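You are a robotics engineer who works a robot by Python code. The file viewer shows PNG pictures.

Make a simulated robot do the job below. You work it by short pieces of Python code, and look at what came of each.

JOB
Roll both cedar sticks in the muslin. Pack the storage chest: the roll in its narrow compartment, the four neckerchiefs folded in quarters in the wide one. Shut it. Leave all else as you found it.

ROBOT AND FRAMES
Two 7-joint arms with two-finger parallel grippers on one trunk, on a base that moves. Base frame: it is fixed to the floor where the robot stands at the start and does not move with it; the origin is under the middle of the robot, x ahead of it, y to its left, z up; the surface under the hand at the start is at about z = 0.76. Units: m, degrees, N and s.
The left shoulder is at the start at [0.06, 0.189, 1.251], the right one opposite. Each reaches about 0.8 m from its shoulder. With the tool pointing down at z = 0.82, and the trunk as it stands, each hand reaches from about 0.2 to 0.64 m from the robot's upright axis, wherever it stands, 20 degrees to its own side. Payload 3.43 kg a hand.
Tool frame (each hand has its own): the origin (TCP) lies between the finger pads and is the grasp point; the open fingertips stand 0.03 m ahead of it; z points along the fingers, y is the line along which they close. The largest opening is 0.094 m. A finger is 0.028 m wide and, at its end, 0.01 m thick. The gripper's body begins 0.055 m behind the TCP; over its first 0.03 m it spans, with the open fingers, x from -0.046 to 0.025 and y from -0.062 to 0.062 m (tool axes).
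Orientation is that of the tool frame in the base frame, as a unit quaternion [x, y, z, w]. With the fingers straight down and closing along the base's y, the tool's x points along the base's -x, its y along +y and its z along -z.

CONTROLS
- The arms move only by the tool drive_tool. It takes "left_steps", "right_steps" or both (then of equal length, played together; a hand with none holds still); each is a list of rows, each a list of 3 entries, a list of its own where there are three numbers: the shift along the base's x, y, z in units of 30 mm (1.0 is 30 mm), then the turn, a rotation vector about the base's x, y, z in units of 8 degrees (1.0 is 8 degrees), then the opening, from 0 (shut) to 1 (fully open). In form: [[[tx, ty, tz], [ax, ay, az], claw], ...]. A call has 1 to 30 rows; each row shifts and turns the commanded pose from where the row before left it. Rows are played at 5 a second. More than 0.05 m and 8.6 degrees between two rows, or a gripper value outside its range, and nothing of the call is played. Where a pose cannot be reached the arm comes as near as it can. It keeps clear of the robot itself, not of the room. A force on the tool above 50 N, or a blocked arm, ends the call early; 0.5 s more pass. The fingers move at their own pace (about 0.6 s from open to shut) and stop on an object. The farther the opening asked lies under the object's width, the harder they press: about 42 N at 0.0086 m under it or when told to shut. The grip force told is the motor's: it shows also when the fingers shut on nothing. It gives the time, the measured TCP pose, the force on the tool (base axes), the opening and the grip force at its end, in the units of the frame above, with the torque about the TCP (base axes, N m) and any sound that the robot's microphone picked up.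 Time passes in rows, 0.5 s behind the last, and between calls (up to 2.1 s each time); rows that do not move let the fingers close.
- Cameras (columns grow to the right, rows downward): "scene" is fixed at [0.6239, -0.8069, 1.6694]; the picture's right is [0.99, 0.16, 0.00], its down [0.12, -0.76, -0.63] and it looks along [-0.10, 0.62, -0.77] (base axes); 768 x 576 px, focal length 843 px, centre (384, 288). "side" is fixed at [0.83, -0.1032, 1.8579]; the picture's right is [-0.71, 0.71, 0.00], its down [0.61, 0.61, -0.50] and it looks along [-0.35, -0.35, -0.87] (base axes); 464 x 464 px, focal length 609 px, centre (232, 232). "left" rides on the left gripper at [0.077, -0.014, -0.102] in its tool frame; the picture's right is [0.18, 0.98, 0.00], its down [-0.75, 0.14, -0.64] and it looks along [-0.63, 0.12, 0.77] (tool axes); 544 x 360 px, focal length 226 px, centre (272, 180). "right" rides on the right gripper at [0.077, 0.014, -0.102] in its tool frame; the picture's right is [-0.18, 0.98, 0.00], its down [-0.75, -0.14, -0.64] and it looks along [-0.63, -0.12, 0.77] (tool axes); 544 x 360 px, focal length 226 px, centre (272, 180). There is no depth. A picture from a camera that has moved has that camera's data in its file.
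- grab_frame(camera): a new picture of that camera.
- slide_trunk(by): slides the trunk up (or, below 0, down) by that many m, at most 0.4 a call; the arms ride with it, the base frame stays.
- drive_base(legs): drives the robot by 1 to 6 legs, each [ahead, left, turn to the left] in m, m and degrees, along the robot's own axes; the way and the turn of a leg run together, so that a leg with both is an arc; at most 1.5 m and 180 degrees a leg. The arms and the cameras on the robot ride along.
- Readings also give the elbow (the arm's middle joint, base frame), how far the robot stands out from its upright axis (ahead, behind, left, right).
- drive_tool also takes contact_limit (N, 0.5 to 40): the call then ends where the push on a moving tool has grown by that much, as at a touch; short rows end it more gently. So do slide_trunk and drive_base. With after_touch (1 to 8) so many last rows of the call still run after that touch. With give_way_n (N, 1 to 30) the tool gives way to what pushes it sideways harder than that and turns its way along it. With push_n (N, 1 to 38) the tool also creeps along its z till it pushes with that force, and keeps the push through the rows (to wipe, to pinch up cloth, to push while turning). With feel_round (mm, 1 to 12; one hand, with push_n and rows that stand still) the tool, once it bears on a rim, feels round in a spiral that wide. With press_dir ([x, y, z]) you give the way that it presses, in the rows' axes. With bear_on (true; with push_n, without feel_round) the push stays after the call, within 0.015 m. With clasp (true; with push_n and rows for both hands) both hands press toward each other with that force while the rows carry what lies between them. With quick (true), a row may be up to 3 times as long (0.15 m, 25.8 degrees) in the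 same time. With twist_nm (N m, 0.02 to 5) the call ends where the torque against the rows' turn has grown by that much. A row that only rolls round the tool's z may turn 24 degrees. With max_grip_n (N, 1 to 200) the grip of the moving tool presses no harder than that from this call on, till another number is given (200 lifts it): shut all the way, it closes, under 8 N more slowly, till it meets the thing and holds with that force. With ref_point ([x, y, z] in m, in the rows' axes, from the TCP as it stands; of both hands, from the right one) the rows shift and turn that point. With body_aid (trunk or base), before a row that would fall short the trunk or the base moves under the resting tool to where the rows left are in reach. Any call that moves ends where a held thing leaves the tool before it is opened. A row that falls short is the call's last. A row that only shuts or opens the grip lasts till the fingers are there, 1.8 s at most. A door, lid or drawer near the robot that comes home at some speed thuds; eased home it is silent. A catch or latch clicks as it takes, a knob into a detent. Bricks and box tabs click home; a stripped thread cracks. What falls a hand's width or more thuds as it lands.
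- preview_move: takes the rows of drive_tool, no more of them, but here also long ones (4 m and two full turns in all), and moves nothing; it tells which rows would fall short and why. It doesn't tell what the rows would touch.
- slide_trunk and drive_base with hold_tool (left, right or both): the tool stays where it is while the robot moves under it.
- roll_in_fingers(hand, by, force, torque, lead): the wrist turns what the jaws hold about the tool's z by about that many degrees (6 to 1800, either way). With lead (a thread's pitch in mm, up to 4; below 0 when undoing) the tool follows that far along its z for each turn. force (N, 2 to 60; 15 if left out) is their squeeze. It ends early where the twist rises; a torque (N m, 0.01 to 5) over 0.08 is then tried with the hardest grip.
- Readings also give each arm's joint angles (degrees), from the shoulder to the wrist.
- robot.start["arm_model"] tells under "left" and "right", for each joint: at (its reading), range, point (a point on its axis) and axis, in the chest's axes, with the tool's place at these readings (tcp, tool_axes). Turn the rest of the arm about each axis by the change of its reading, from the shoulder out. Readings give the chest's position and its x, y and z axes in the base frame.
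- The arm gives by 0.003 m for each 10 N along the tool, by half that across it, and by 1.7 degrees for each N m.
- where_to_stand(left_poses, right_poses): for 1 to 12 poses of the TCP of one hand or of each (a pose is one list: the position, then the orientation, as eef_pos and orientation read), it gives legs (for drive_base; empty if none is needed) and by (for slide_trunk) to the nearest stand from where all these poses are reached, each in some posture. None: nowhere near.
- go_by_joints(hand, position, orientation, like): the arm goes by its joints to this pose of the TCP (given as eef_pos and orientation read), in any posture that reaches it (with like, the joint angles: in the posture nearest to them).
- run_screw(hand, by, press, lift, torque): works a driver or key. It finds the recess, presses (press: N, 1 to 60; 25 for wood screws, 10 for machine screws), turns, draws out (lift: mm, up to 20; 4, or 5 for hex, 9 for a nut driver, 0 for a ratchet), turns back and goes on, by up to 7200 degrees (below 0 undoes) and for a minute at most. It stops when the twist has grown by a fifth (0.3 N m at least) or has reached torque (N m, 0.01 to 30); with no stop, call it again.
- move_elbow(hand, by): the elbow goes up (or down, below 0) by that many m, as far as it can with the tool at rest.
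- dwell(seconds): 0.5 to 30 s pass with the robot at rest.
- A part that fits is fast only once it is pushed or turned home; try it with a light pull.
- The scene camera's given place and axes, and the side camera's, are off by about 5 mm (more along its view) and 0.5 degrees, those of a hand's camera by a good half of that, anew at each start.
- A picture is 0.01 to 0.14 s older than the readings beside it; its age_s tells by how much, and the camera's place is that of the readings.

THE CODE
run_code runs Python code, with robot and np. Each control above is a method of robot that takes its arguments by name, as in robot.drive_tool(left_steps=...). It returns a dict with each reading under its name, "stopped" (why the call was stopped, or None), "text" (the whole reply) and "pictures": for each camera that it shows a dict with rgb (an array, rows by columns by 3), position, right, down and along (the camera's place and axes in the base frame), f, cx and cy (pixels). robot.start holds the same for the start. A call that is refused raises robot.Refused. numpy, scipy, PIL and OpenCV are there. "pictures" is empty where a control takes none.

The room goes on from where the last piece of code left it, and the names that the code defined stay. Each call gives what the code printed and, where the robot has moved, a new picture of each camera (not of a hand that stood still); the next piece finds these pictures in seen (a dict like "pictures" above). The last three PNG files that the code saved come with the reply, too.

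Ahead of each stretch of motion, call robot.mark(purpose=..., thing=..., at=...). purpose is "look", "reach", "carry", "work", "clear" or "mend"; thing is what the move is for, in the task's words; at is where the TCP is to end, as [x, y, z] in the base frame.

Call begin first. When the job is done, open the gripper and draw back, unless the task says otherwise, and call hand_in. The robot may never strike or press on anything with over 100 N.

Request:
begin()

```text
The code runs in /workdir/runs/start0.
time: 0.0
left_eef_pos: [0.4127, -0.0311, 1.1646]
left_orientation: [-0.001, 1.0, 0.0, -0.001]
left_force: [0.0, 0.0, 0.0]
left_moment: [0.0, 0.0, 0.0]
left_width: 0.0941
left_grip_force: 0.1
left_joint angles: [-31.9, 27.6, 1.9, 99.3, 0.1, 51.3, 31.9]
left_elbow: [0.2149, 0.0933, 1.513]
right_eef_pos: [0.2876, -0.3019, 1.2379]
right_orientation: [-0.002, 1.0, -0.003, 0.003]
right_force: [0.0, 0.0, 0.0]
right_moment: [0.0, 0.0, 0.0]
right_width: 0.0941
right_grip_force: 0.1
right_joint angles: [26.3, -8.6, 7.5, 125.3, -0.1, 55.3, -26.4]
right_elbow: [0.0671, -0.1921, 1.567]
trunk travel left (down, up): [-0.823, 0.167]
robot x, y, heading: [-0.0012, 0.0016, 0.0]
stands out: [0.47, 0.23, 0.28, 0.36]
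chest position: [0.0012, -0.0011, 1.2508]
chest axes: [[1.0, 0.0, -0.0009], [0.0, 1.0, 0.0008], [0.0009, -0.0008, 1.0]]
at 0 s; pictures: scene, right, left, side
```

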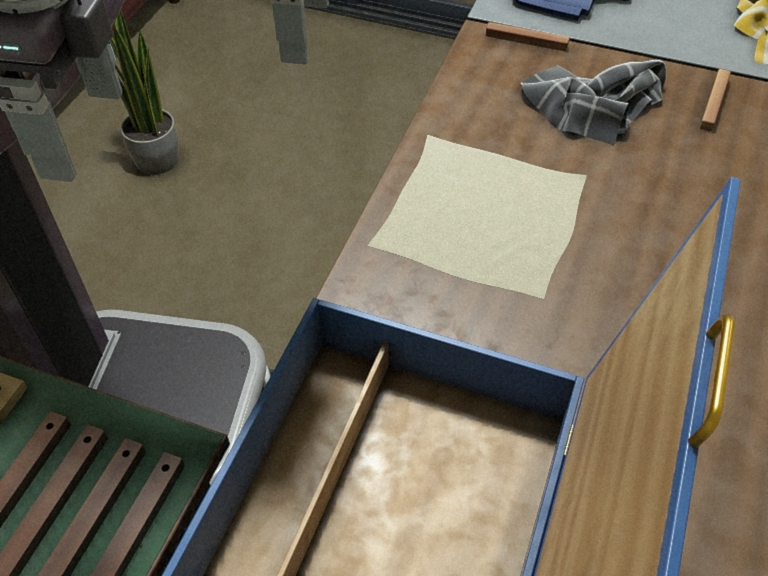

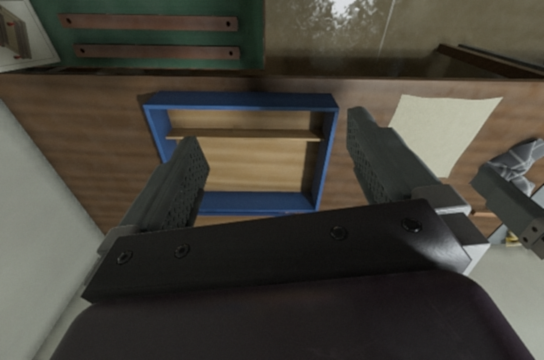

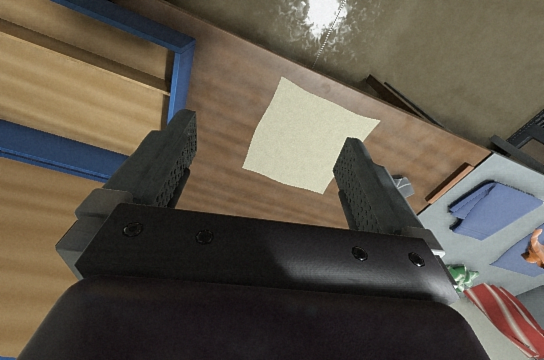

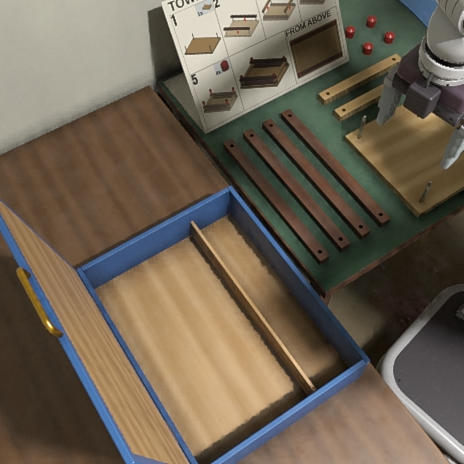

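```python
import numpy as np, cv2, json
from PIL import Image
print(robot.start.keys())
for k,v in robot.start['pictures'].items():
    print(k,{a:(b if a!='rgb' else b.shape) for a,b in v.items()})
print(robot.start['arm_model'])
print(robot.start['text'])
P=robot.start['pictures']
def up(img,name,s=2,box=None):
    if box is not None:
        img=img[box[1]:box[3],box[0]:box[2]]
    Image.fromarray(cv2.resize(np.ascontiguousarray(img),None,fx=s,fy=s,interpolation=cv2.INTER_CUBIC)).save(name)
up(P['scene']['rgb'],'a.png',2)
up(P['left']['rgb'],'b.png',3)
up(P['right']['rgb'],'c.png',3)
```

```text
dict_keys(['stopped', 'text', 'time', 'left_eef_pos', 'left_orientation', 'left_force', 'left_moment', 'left_width', 'left_grip_force', 'left_joint angles', 'left_elbow', 'right_eef_pos', 'right_orientation', 'right_force', 'right_moment', 'right_width', 'right_grip_force', 'right_joint angles', 'right_elbow', 'trunk travel left (down, up)', 'robot x, y, heading', 'stands out', 'chest position', 'chest axes', 'pictures', 'arm_model'])
scene {'position': array([ 0.6239, -0.8069,  1.6694]), 'right': array([0.9869, 0.1614, 0.    ]), 'down': array([ 0.125 , -0.7646, -0.6322]), 'along': array([-0.102 ,  0.6239, -0.7748]), 'f': 843.3, 'cx': 384.0, 'cy': 288.0, 'age_s': 0.038, 'rgb': (576, 768, 3)}
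right {'position': array([ 0.2085, -0.287 ,  1.3384]), 'right': array([ 0.18  ,  0.9837, -0.0045]), 'down': array([ 0.7508, -0.1343,  0.6468]), 'along': array([ 0.6356, -0.1198, -0.7627]), 'f': 225.7, 'cx': 272.0, 'cy': 180.0, 'age_s': 0.045, 'rgb': (360, 544, 3)}
left {'position': array([ 0.3363, -0.0457,  1.2665]), 'right': array([-1.849e-01,  9.827e-01,  5.000e-04]), 'down': array([0.7555, 0.1418, 0.6396]), 'along': array([ 0.6286,  0.1187, -0.7687]), 'f': 225.7, 'cx': 272.0, 'cy': 180.0, 'age_s': 0.035, 'rgb': (360, 544, 3)}
side {'position': array([ 0.83  , -0.1032,  1.8579]), 'right': array([-0.7065,  0.7077,  0.    ]), 'down': array([ 0.6125,  0.6115, -0.5009]), 'along': array([-0.3545, -0.3539, -0.8655]), 'f': 609.1, 'cx': 232.0, 'cy': 232.0, 'age_s': 0.032, 'rgb': (464, 464, 3)}
{'left': {'at': [-31.88, 27.59, 1.94, 99.26, 0.07, 51.28, 31.88], 'range': [[-129.0, 129.0], [-18.0, 155.0], [-26.0, 95.0], [2.0, 147.0], [-164.0, 164.0], [-115.0, 55.0], [-172.0, 172.0]], 'point': [[0.0589, 0.1898, -0.0997], [0.0589, 0.1899, 0.0003], [0.1212, 0.1511, 0.1411], [0.2131, 0.094, 0.2623], [0.2889, 0.0469, 0.2352], [0.4107, -0.0289, 0.1201], [0.4107, -0.029, 0.0501]], 'axis': [[-0.0009, 0.0008, 1.0], [0.5281, 0.8492, -0.0002], [0.5281, 0.8492, -0.0002], [0.5281, 0.8492, -0.0002], [-0.6624, 0.4121, 0.6256], [0.5275, 0.8496, -0.0012], [0.0007, 0.001, 1.0]], 'slides': [False, False, False, False, False, False, False], 'tcp': [0.4106, -0.0292, -0.0849], 'tool_axes': [[-1.0, -0.0009, 0.0007], [-0.0009, 1.0, -0.001], [-0.0007, -0.001, -1.0]]}, 'right': {'at': [26.26, -8.63, 7.52, 125.34, -0.15, 55.29, -26.42], 'range': [[-129.0, 129.0], [-18.0, 155.0], [-26.0, 95.0], [2.0, 147.0], [-164.0, 164.0], [-115.0, 55.0], [-172.0, 172.0]], 'point': [[0.0589, -0.1879, -0.0994], [0.0589, -0.1878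, 0.0006], [0.0373, -0.1771, 0.1575], [0.0655, -0.191, 0.317], [0.1472, -0.2313, 0.2971], [0.2837, -0.2986, 0.1938], [0.2842, -0.2991, 0.1238]], 'axis': [[0.0009, -0.0008, -1.0], [0.4424, 0.8968, -0.0003], [0.4424, 0.8968, -0.0003], [0.4424, 0.8968, -0.0003], [0.742, -0.3663, -0.5615], [0.4411, 0.8975, -0.0025], [0.0076, -0.0065, -1.0]], 'slides': [False, False, False, False, False, False, False], 'tcp': [0.2852, -0.3, -0.0112], 'tool_axes': [[-1.0, -0.0043, -0.0076], [-0.0043, 1.0, -0.0065], [0.0076, -0.0065, -1.0]]}}
time: 0.0
left_eef_pos: [0.4127, -0.0311, 1.1646]
left_orientation: [-0.001, 1.0, 0.0, -0.001]
left_force: [0.0, 0.0, 0.0]
left_moment: [0.0, 0.0, 0.0]
left_width: 0.0941
left_grip_force: 0.1
left_joint angles: [-31.9, 27.6, 1.9, 99.3, 0.1, 51.3, 31.9]
left_elbow: [0.2149, 0.0933, 1.513]
right_eef_pos: [0.2876, -0.3019, 1.2379]
right_orientation: [-0.002, 1.0, -0.003, 0.003]
right_force: [0.0, 0.0, 0.0]
right_moment: [0.0, 0.0, 0.0]
right_width: 0.0941
right_grip_force: 0.1
right_joint angles: [26.3, -8.6, 7.5, 125.3, -0.1, 55.3, -26.4]
right_elbow: [0.0671, -0.1921, 1.567]
trunk travel left (down, up): [-0.823, 0.167]
robot x, y, heading: [-0.0012, 0.0016, 0.0]
stands out: [0.47, 0.23, 0.28, 0.36]
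chest position: [0.0012, -0.0011, 1.2508]
chest axes: [[1.0, 0.0, -0.0009], [0.0, 1.0, 0.0008], [0.0009, -0.0008, 1.0]]
at 0 s; pictures: a.png, b.png, c.png
```

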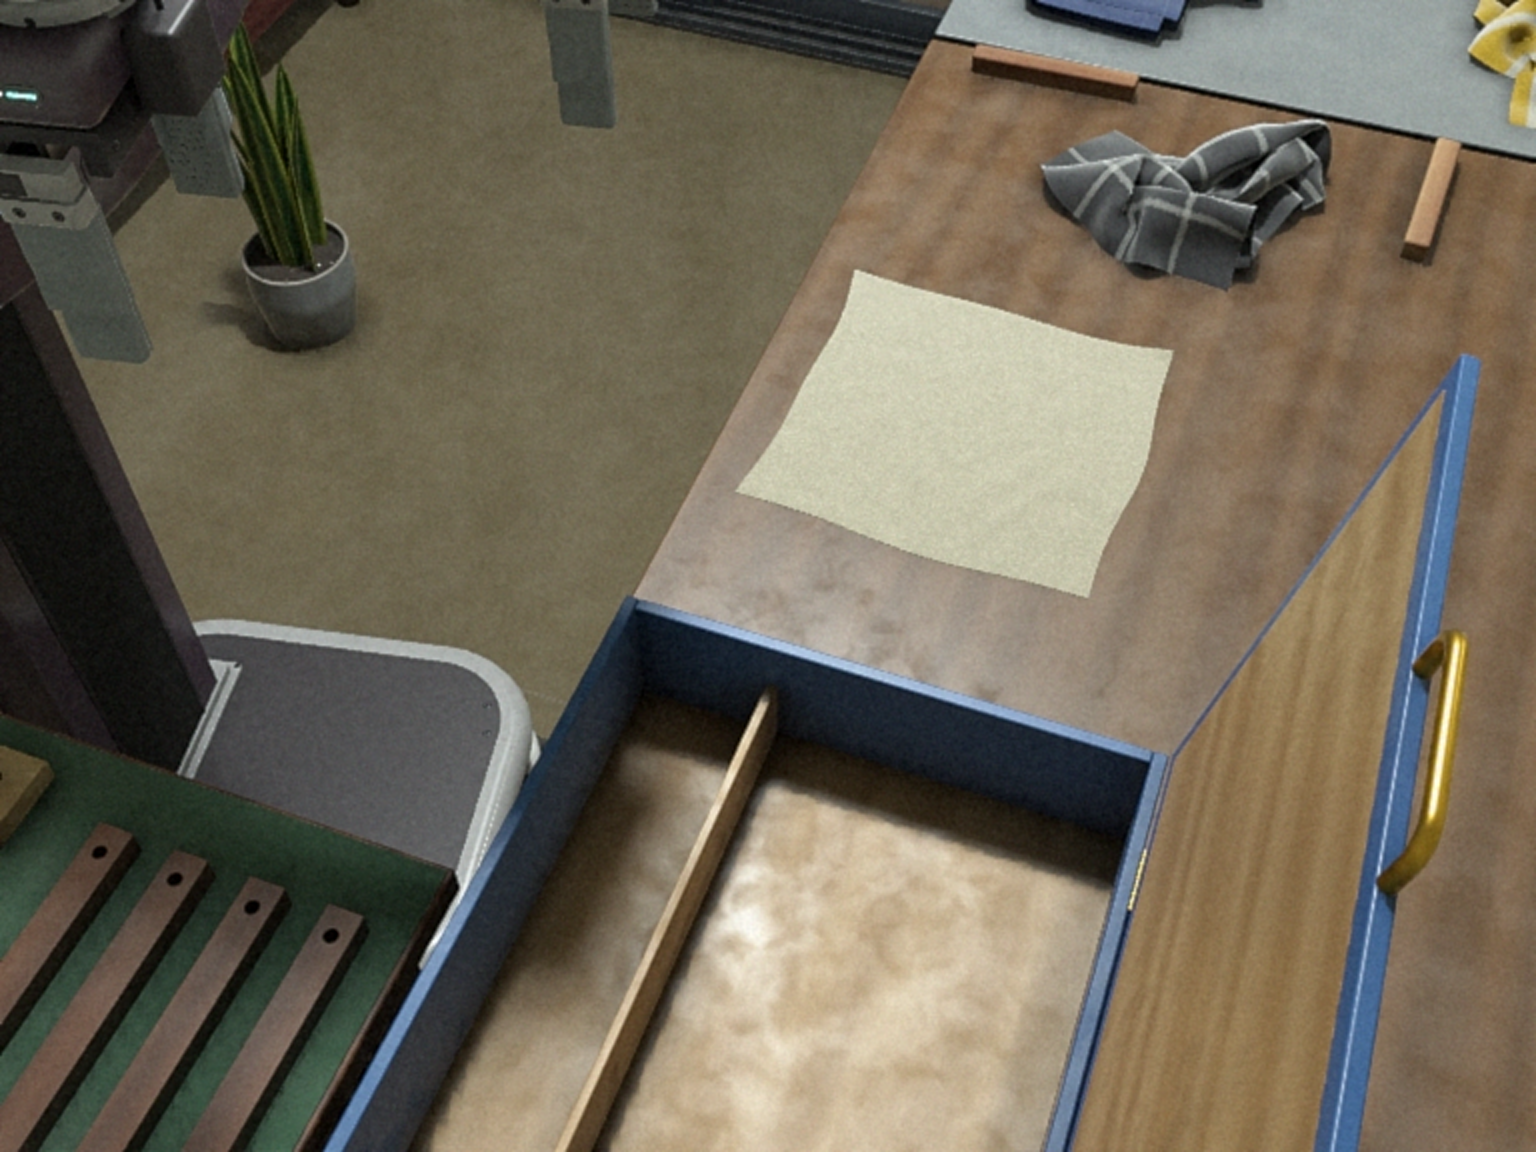

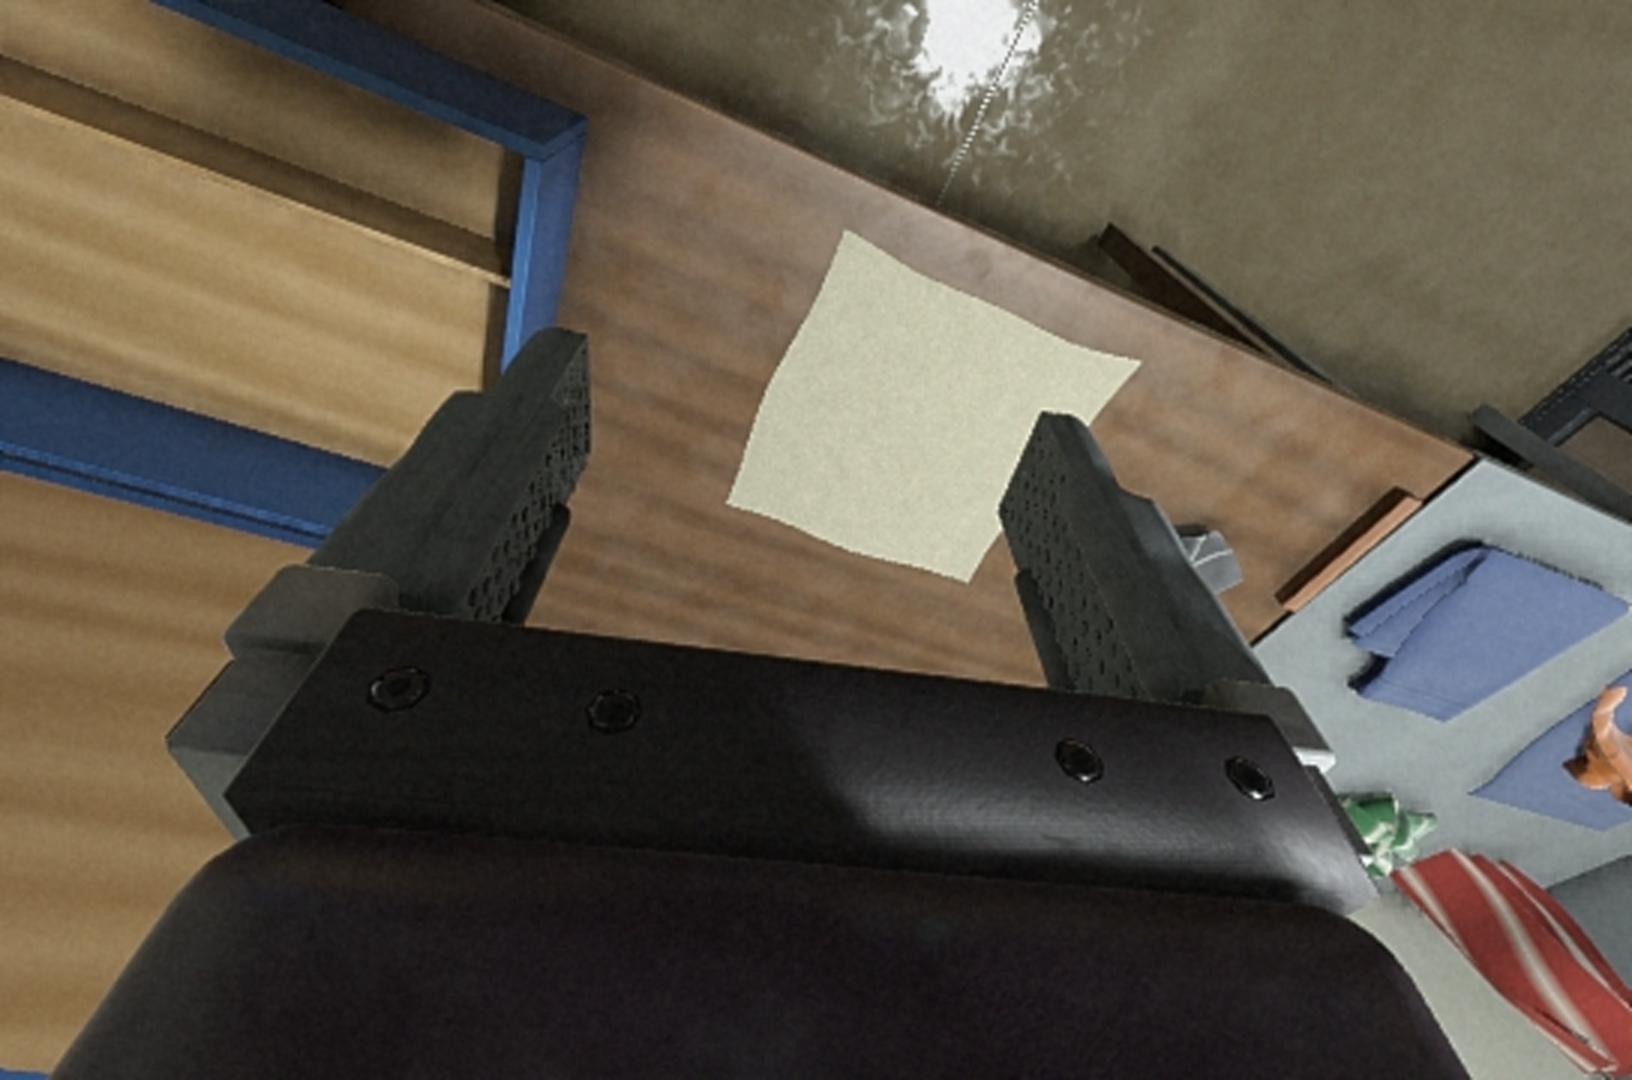

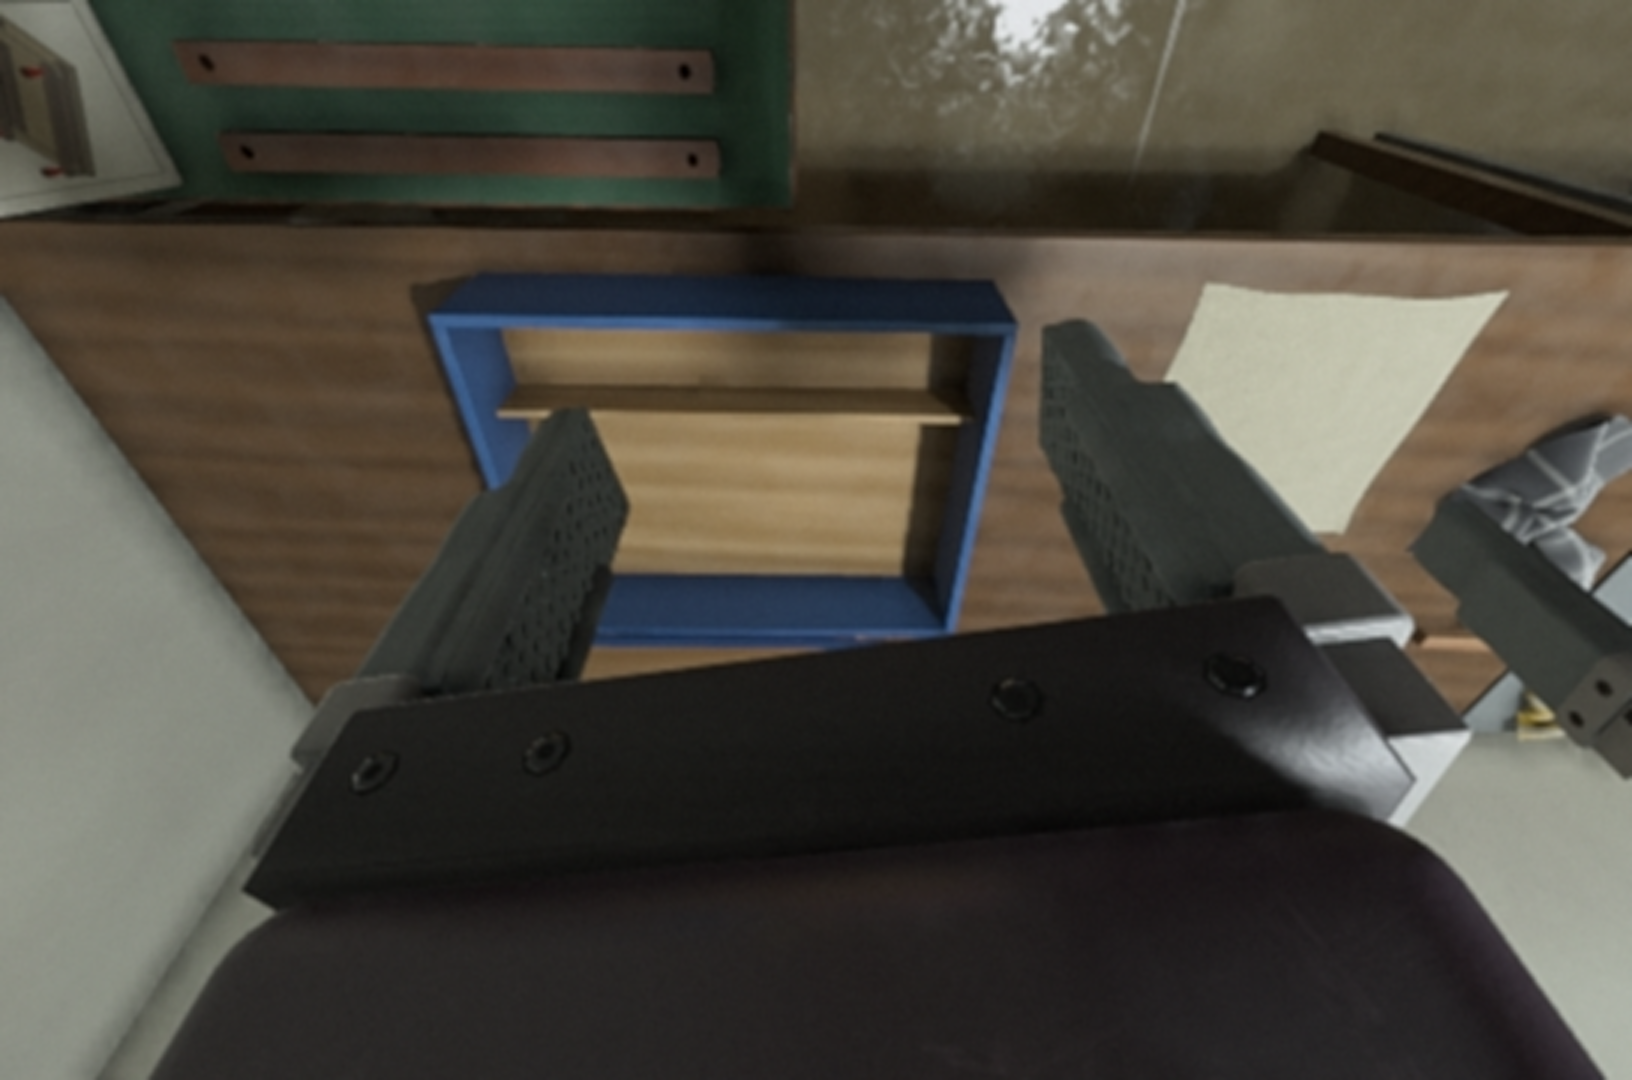

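```python
def ray(p,u,v):
    d=np.array(p['along'])+np.array(p['right'])*(u-p['cx'])/p['f']+np.array(p['down'])*(v-p['cy'])/p['f']
    return np.array(p['position']),d/np.linalg.norm(d)
def onz(p,u,v,z=0.76):
    o,d=ray(p,u,v); return o+d*(z-o[2])/d[2]
def proj(p,X):
    X=np.asarray(X,float)-np.array(p['position'])
    a=X@np.array(p['along'])
    return np.stack([p['cx']+p['f']*(X@np.array(p['right']))/a,p['cy']+p['f']*(X@np.array(p['down']))/a],-1)
def tri(*obs):
    A=np.zeros((3,3));b=np.zeros(3);rs=[]
    for p,u,v in obs:
        o,d=ray(p,u,v);M=np.eye(3)-np.outer(d,d);A+=M;b+=M@o;rs.append((o,M))
    X=np.linalg.solve(A,b)
    return X.round(4),[round(float(np.linalg.norm(M@(X-o))),4) for o,M in rs]
def ortho(p,xr,yr,z=0.76,s=1000,name=None,grid=0.05,marks=()):
    # image up = +x, image left = +y
    xs=np.arange(xr[1],xr[0],-1/s); ys=np.arange(yr[1],yr[0],-1/s)
    X,Y=np.meshgrid(xs,ys,indexing='ij')
    W=np.stack([X,Y,np.full_like(X,z)],-1)
    uv=proj(p,W).astype(np.float32)-0.5
    bad=((W-np.array(p['position']))@np.array(p['along']))<0.01
    uv[bad]=-10
    im=cv2.remap(np.ascontiguousarray(p['rgb']),uv[...,0],uv[...,1],cv2.INTER_CUBIC)
    if grid:
        ov=im.copy()
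        for x in np.arange(np.ceil(xr[0]/grid)*grid,xr[1],grid):
            r=int(round((xr[1]-x)*s)); cv2.line(ov,(0,r),(im.shape[1],r),(0,255,255),1)
        for y in np.arange(np.ceil(yr[0]/grid)*grid,yr[1],grid):
            c=int(round((yr[1]-y)*s)); cv2.line(ov,(c,0),(c,im.shape[0]),(0,255,255),1)
        im=cv2.addWeighted(im,0.75,ov,0.25,0)
        for x in np.arange(np.ceil(xr[0]/grid)*grid,xr[1],grid):
            r=int(round((xr[1]-x)*s)); cv2.putText(im,'%.2f'%x,(2,r-2),0,0.4,(255,255,0),1)
        for y in np.arange(np.ceil(yr[0]/grid)*grid,yr[1],grid):
            c=int(round((yr[1]-y)*s)); cv2.putText(im,'%.2f'%y,(c+2,12),0,0.4,(255,255,0),1)
    for m in marks:
        cv2.drawMarker(im,(int(round((yr[1]-m[1])*s)),int(round((xr[1]-m[0])*s))),(255,0,0),cv2.MARKER_CROSS,12,1)
    if name: Image.fromarray(im).save(name)
    return im
ortho(P['scene'],(0.1,1.1),(-0.7,0.9),name='a.png',s=900,grid=0.1)
ortho(P['left'],(0.1,1.3),(-0.4,1.6),name='b.png',s=700,grid=0.1)
ortho(P['side'],(-0.1,1.0),(-1.1,0.1),name='c.png',s=900,grid=0.1)
```

```text
at 0 s; pictures: a.png, b.png, c.png
```

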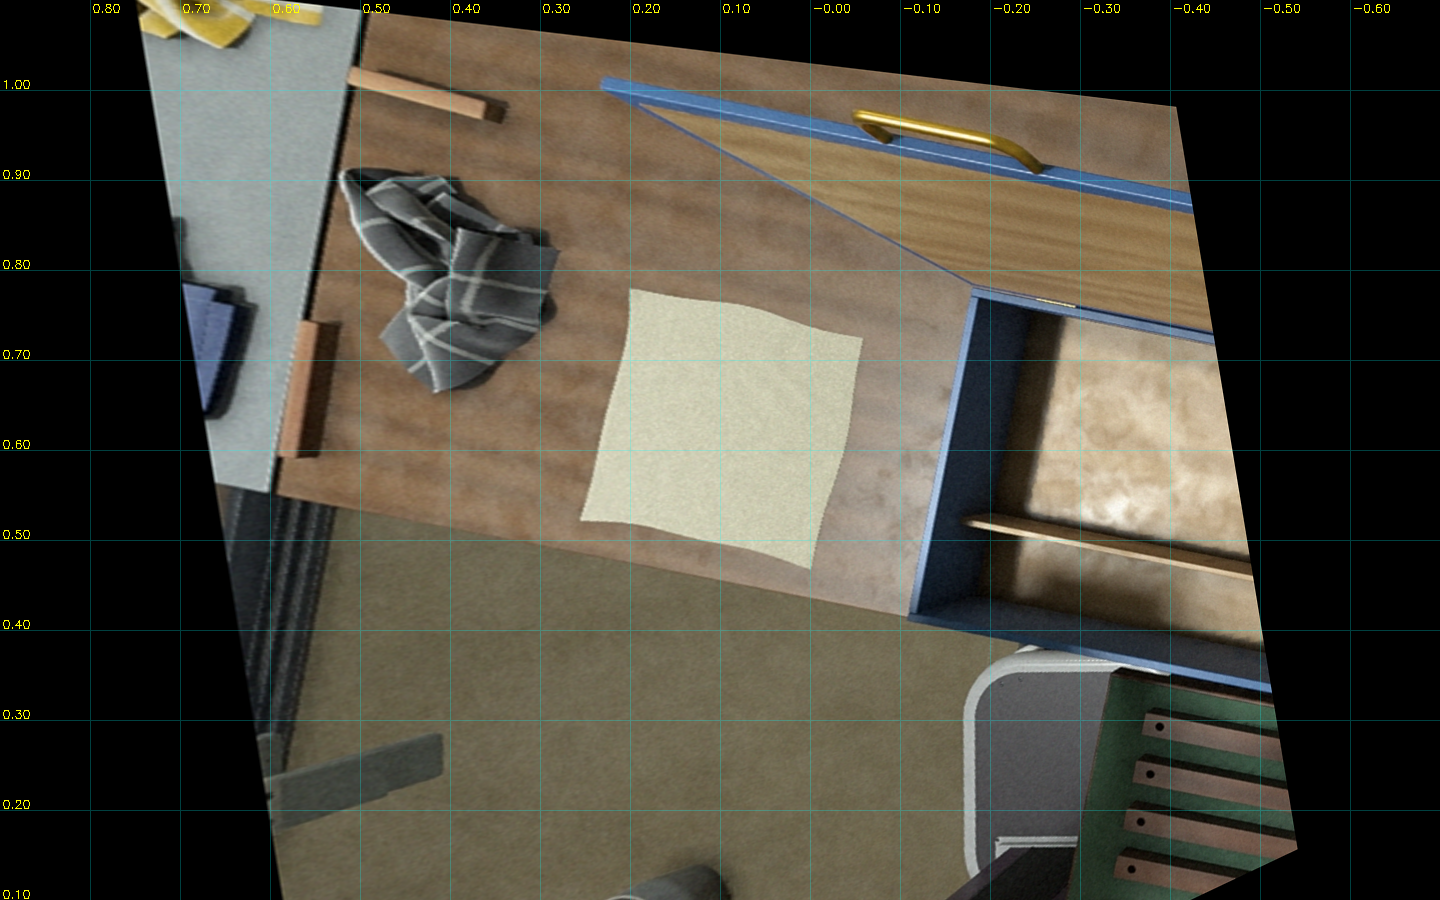

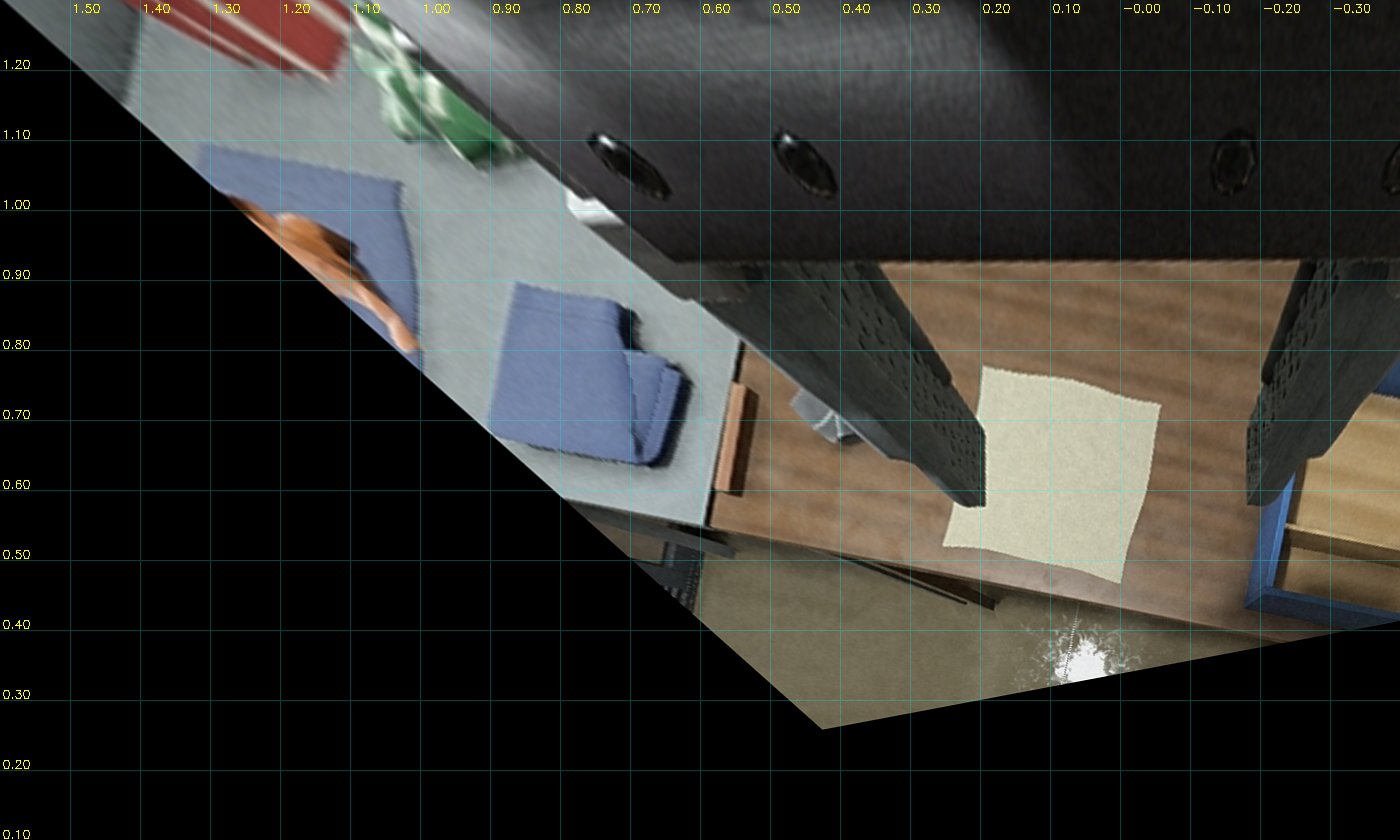

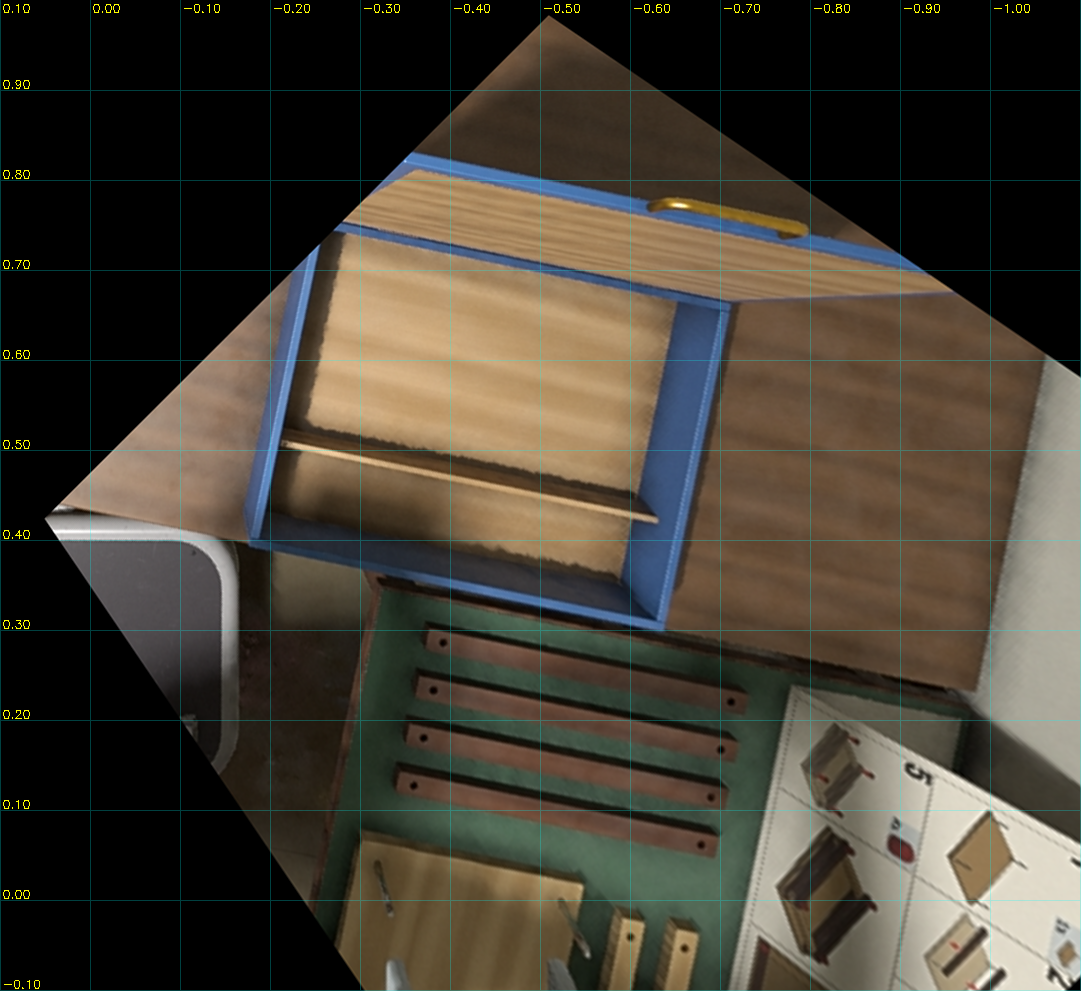

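```python
L=robot.grab_frame(camera='left')
print(L['text'], L['pictures'].keys())
ims=[robot.grab_frame(camera='left')['pictures']['left']['rgb'].astype(float) for i in range(4)]
im=np.mean(ims,0).astype(np.uint8)
up(im[::-1,::-1][0:240,0:180],'a.png',6)
ims=[robot.grab_frame(camera='scene')['pictures']['scene']['rgb'].astype(float) for i in range(4)]
sc=np.mean(ims,0).astype(np.uint8)
up(sc,'b.png',4,(440,0,768,200))
```

```text
taken dict_keys(['left'])
at 0 s; pictures: a.png, b.png
```

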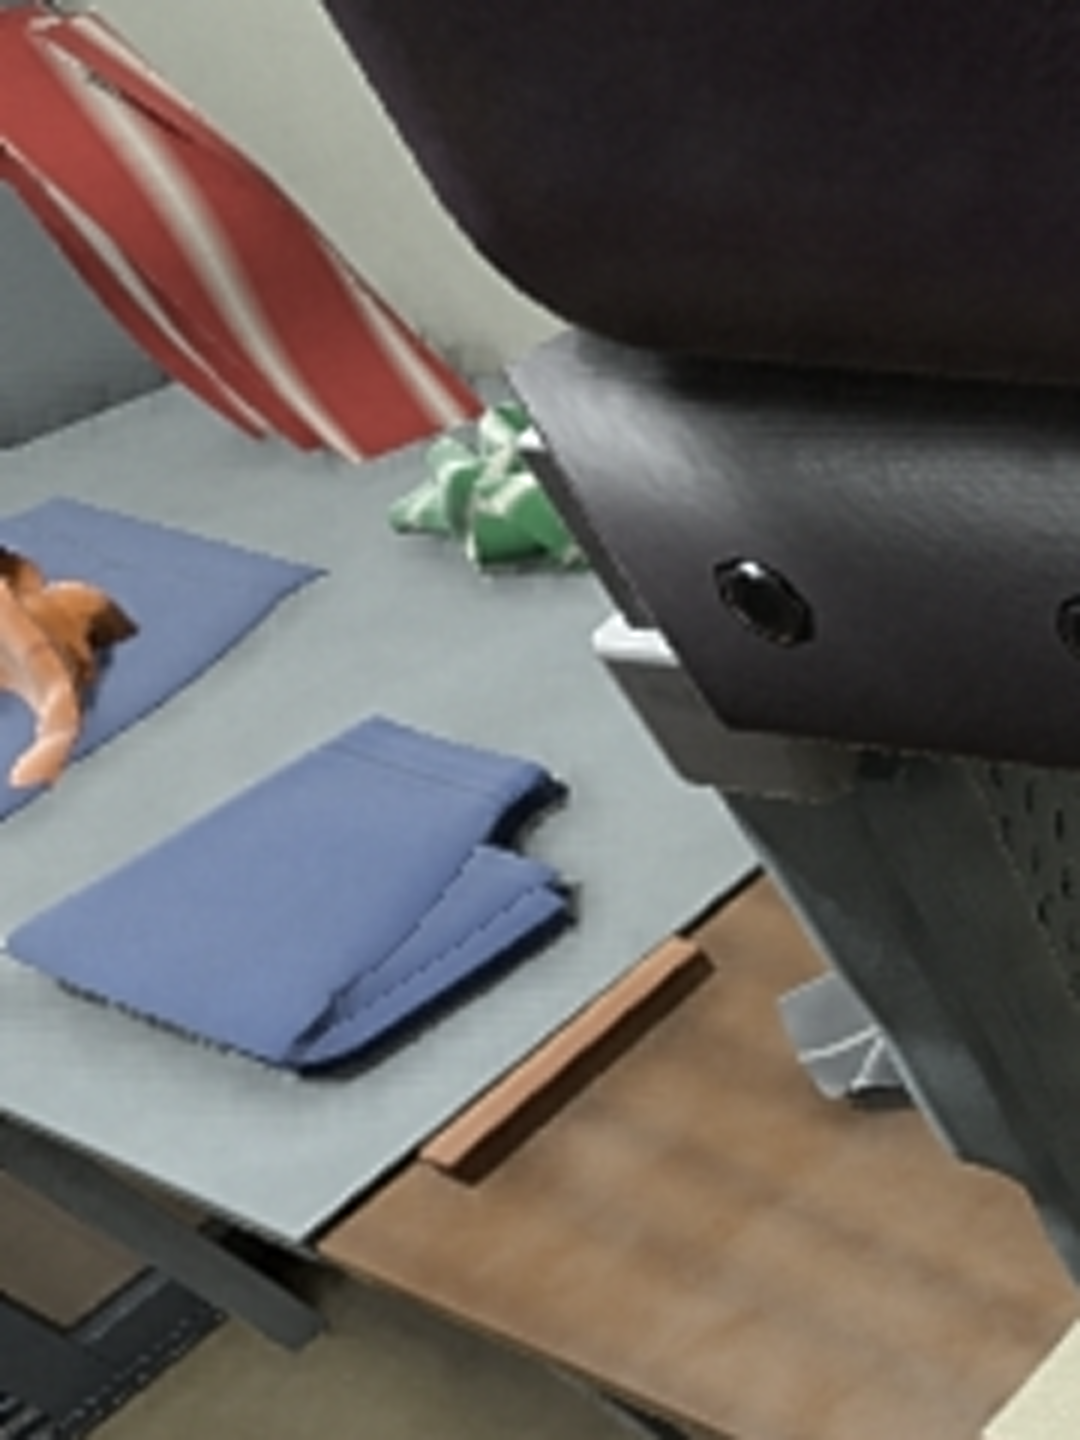

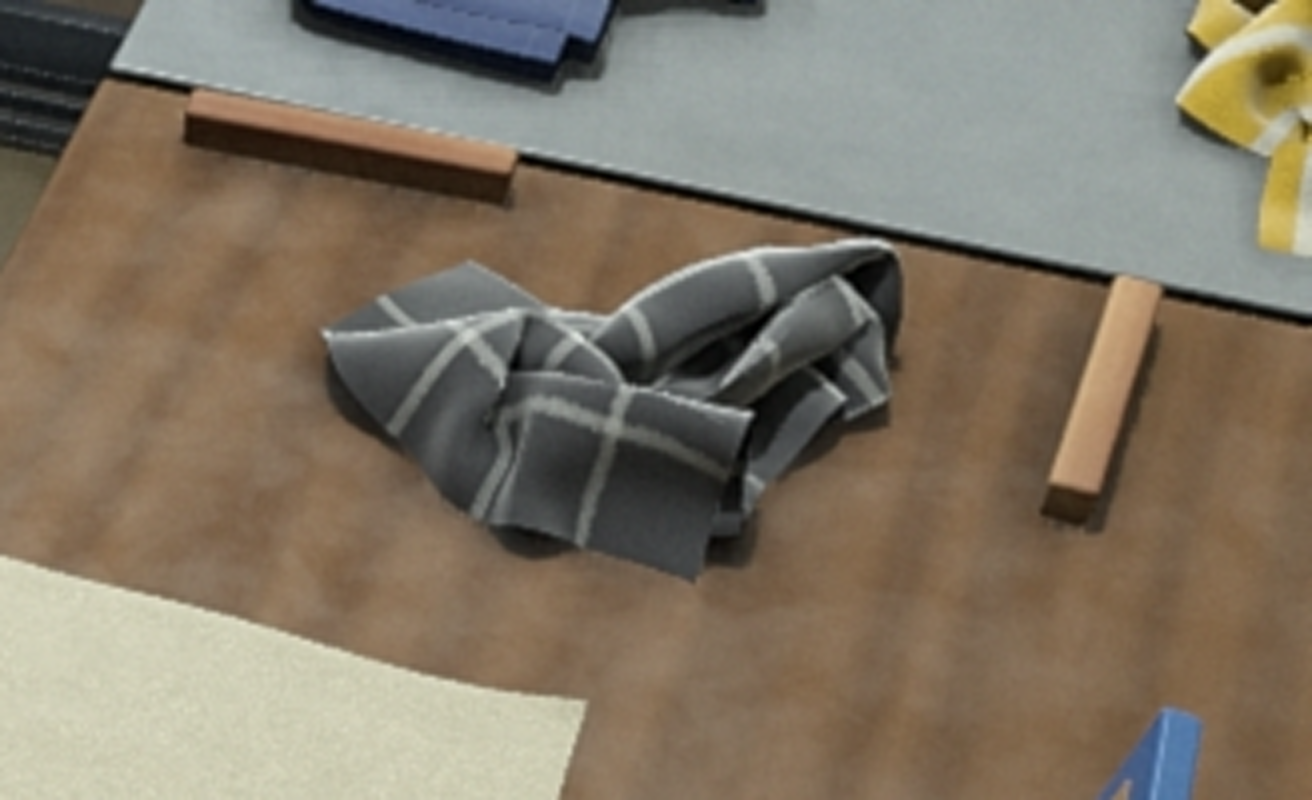

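```python
def avg(cam,n=4):
    fr=[robot.grab_frame(camera=cam)['pictures'][cam] for i in range(n)]
    p=dict(fr[-1]); p['rgb']=np.mean([f['rgb'].astype(float) for f in fr],0).astype(np.uint8); return p
S0=avg('scene'); D0=avg('side'); L0=avg('left'); R0=avg('right')
def zoom(p,box,s,name=None,step=20,marks=(),gamma=1.0):
    im=p['rgb'][box[1]:box[3],box[0]:box[2]]
    if gamma!=1: im=(255*(im/255.)**gamma).astype(np.uint8)
    im=cv2.resize(np.ascontiguousarray(im),None,fx=s,fy=s,interpolation=cv2.INTER_CUBIC)
    if step:
        for u in range(-(-box[0]//step)*step,box[2],step):
            c=int((u-box[0])*s); cv2.line(im,(c,0),(c,8),(255,255,0),1); cv2.putText(im,str(u),(c+2,20),0,0.4,(255,255,0),1)
        for v in range(-(-box[1]//step)*step,box[3],step):
            r=int((v-box[1])*s); cv2.line(im,(0,r),(8,r),(255,255,0),1); cv2.putText(im,str(v),(10,r+4),0,0.4,(255,255,0),1)
    for m in marks:
        u,v=proj(p,m); cv2.drawMarker(im,(int((u-box[0])*s),int((v-box[1])*s)),(255,0,0),cv2.MARKER_CROSS,12,1)
    if name: Image.fromarray(im).save(name)
    return im
zoom(D0,(0,0,464,464),3,'a.png')
print('chest near-left top',tri((S0,314.5,299),(D0,367,363),(L0,541/3,160/3),(R0,1017/3,326/3)))
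print('chest far-left top',tri((S0,583.5,378),(R0,955/3,635/3)))
print('chest near-right top',tri((D0,231,186),(R0,430/3,316/3)))
print('near-left bottom',tri((L0,586/3,120/3),(R0,993/3,283/3)))
for a,b,c in [((737/2,492/2),(846/3,230/3),(1206/3,284/3)),((855/2,270/2),(1141/3,362/3),(1508/3,291/3))]:
    print('muslin',tri((S0,*a),(L0,*b),(R0,*c)))
print('muslin',tri((S0,1089/2,597/2),(L0,727/3,503/3)))
print('muslin',tri((S0,1173/2,351/2),(L0,968/3,582/3)))
print('divider L',tri((S0,771/2,690/2),(D0,313,390),(L0,511/3,283/3),(R0,968/3,420/3)))
print('divider R',tri((D0,192,223),(R0,499/3,414/3)))
```

```text
chest near-left top (array([ 0.4366, -0.1765,  0.8497]), [0.0033, 0.0054, 0.0035, 0.0022])
chest far-left top (array([ 0.7651, -0.2432,  0.8549]), [0.0022, 0.0022])
chest near-right top (array([ 0.3475, -0.5911,  0.8632]), [0.0053, 0.0053])
near-left bottom (array([ 0.4349, -0.1784,  0.7594]), [0.0018, 0.0018])
muslin (array([4.690e-01, 1.000e-04, 7.584e-01]), [0.0005, 0.0015, 0.0017])
muslin (array([0.5219, 0.2537, 0.7593]), [0.0016, 0.0008, 0.0016])
muslin (array([ 0.7248, -0.0566,  0.7577]), [0.0012, 0.0012])
muslin (array([0.7786, 0.1977, 0.7602]), [0.0018, 0.0018])
divider L (array([ 0.5275, -0.2116,  0.8188]), [0.001, 0.0028, 0.0032, 0.0025])
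divider R (array([ 0.4469, -0.6019,  0.8272]), [0.0063, 0.0063])
at 0 s; pictures: a.png
```

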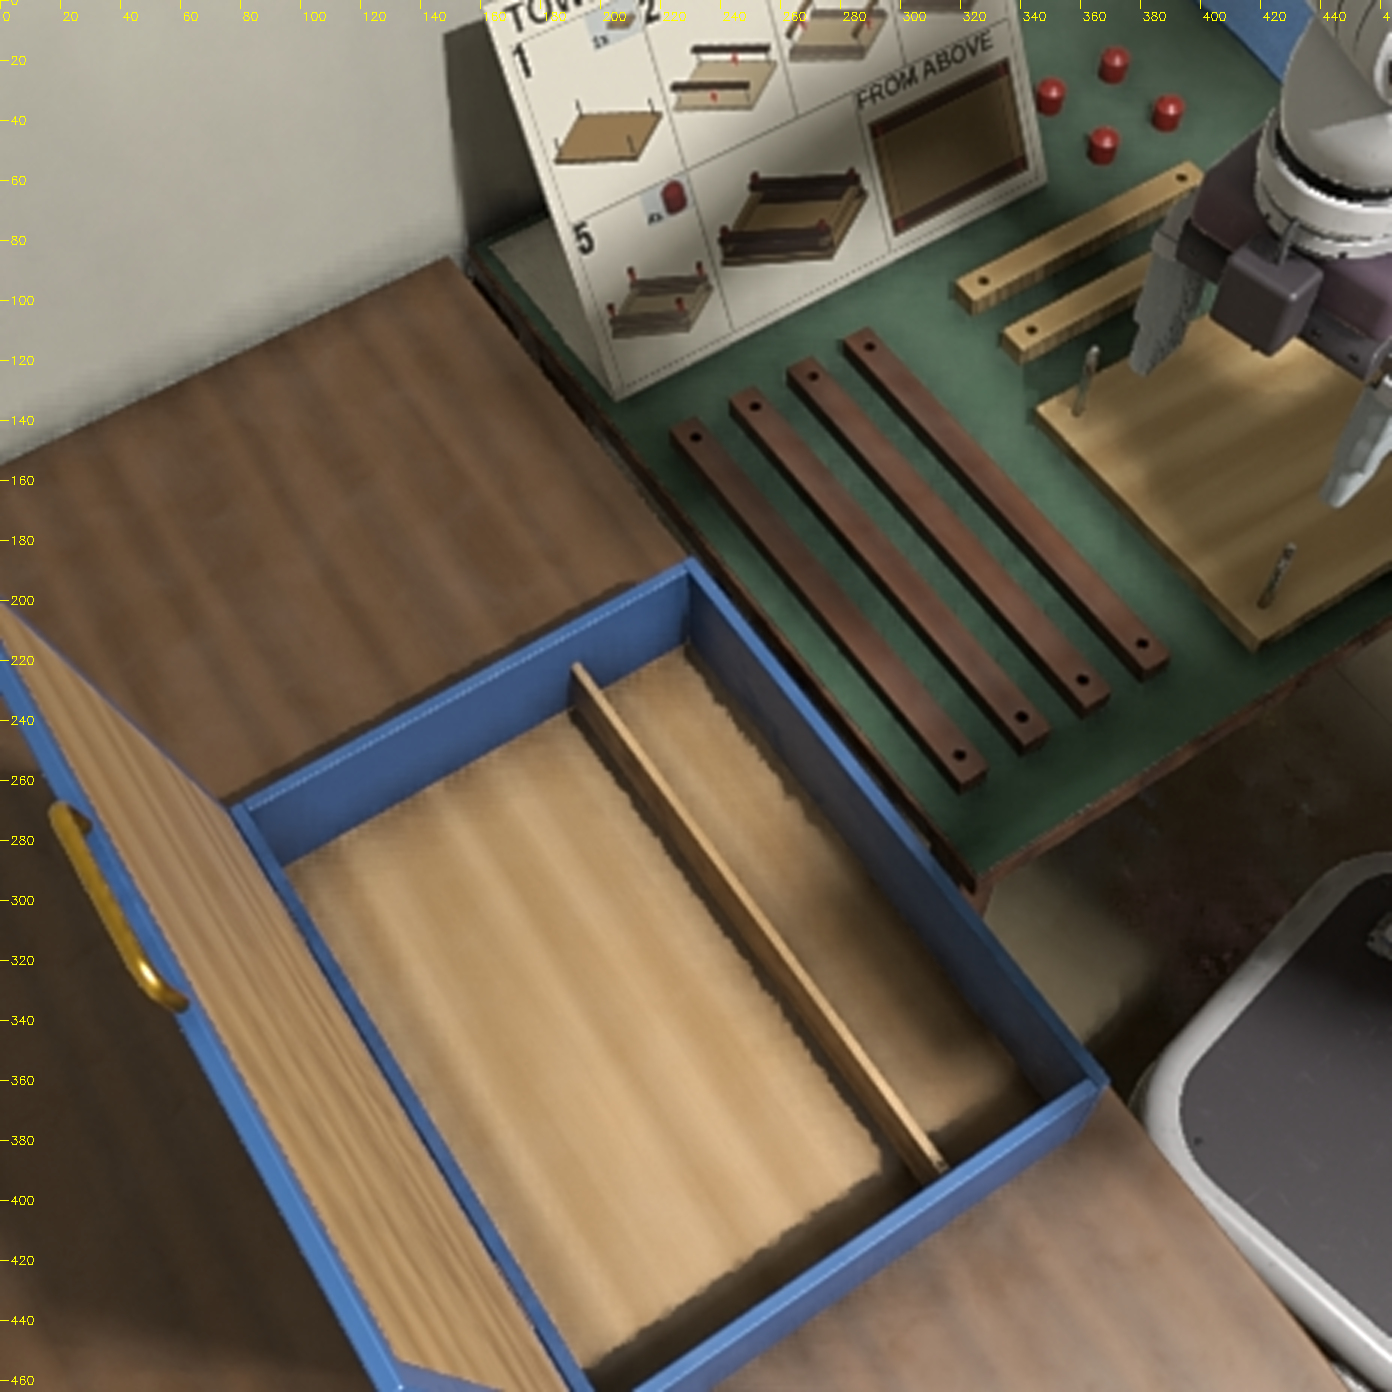

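```python
from scipy.spatial.transform import Rotation as Rot
TH=np.radians(-11.0)
RT=Rot.from_euler('z',TH).as_matrix()   # table->base
def B(p): return RT@np.asarray(p,float)
def T(p): return RT.T@np.asarray(p,float)
def camT(p):
    q=dict(p)
    for k in ('position','right','down','along'): q[k]=T(p[k])
    return q
ZT=0.759
S,D,Lc,Rc=[camT(p) for p in (S0,D0,L0,R0)]
np.set_printoptions(precision=4,suppress=True)
for n,(u,v) in dict(nl=(367,361),nr=(230.5,186),fr=(77,268.5)).items(): print(n,onz(D,u,v,0.852))
for n,(u,v) in dict(nl=(314.5,299),fl=(583.5,378)).items(): print(n,onz(S,u,v,0.852))
print('divider',onz(D,313,390,0.82),onz(D,192,222,0.82))
print('floor',onz(D,195,455,0.767),onz(D,95,289,0.767),onz(D,228,215,0.767))
print('lid top left',tri((S,735,178),(D,131,461)))
print('handle',tri((S,727,317),(D,52,332)),tri((S,712,420),(D,19,270)))
print('table edge',onz(S,469,20,ZT),onz(S,318,297,ZT),onz(D,149,86,ZT),onz(Lc,1478/3,457/3,ZT))
print('green corner',tri((S,228,435),(D,325,295)))
print('stick1',tri((S,487,25.5),(Lc,1420/3,503/3)),tri((S,569,38),(Lc,1290/3,611/3)))
print('stick2',onz(S,708,123,0.777),onz(S,725,69.5,0.777))
for z in (0.1,0.2,0.3,0.35): print('base',z,onz(S0,262,365,z),onz(S0,240,325,z),onz(D0,380,365,z),onz(D0,440,287,z))
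ortho(S,(0.35,1.1),(-0.5,0.95),z=ZT,name='a.png',s=1000,grid=0.05)
ortho(Lc,(0.3,1.3),(0.4,1.8),z=ZT,name='b.png',s=800,grid=0.1)
```

```text
nl [ 0.4602 -0.0869  0.852 ]
nr [ 0.4516 -0.5148  0.852 ]
fr [ 0.7889 -0.5209  0.852 ]
nl [ 0.4606 -0.0938  0.852 ]
fl [ 0.7969 -0.0932  0.852 ]
divider [ 0.5582 -0.1041  0.82  ] [ 0.5511 -0.5042  0.82  ]
floor [ 0.7796 -0.1369  0.767 ] [ 0.7761 -0.5095  0.767 ] [ 0.4648 -0.505   0.767 ]
lid top left (array([ 0.8602, -0.0945,  1.1881]), [0.0009, 0.0009])
handle (array([ 0.8654, -0.2611,  1.2066]), [0.0007, 0.0007]) (array([ 0.8638, -0.3512,  1.2115]), [0.0009, 0.0009])
table edge [0.4333 0.6895 0.759 ] [ 0.4289 -0.0229  0.759 ] [ 0.4162 -0.9206  0.759 ] [0.4264 0.6849 0.759 ]
green corner (array([ 0.4033, -0.2526,  0.7449]), [0.0017, 0.0017])
stick1 (array([0.4761, 0.6567, 0.7781]), [0.0007, 0.0007]) (array([0.6256, 0.6596, 0.7806]), [0.0032, 0.0032])
stick2 [0.8879 0.5172 0.777 ] [0.8986 0.6728 0.777 ]
base 0.1 [0.184  0.1936 0.1   ] [0.1056 0.2937 0.1   ] [ 0.1224 -0.1905  0.1   ] [-0.2132 -0.2132  0.1   ]
base 0.2 [0.212  0.1298 0.2   ] [0.1386 0.2235 0.2   ] [ 0.1626 -0.1855  0.2   ] [-0.1538 -0.207   0.2   ]
base 0.3 [0.2401 0.0661 0.3   ] [0.1717 0.1534 0.3   ] [ 0.2029 -0.1806  0.3   ] [-0.0945 -0.2007  0.3   ]
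base 0.35 [0.2541 0.0342 0.35  ] [0.1882 0.1184 0.35  ] [ 0.223  -0.1781  0.35  ] [-0.0648 -0.1976  0.35  ]
at 0 s; pictures: a.png, b.png
```

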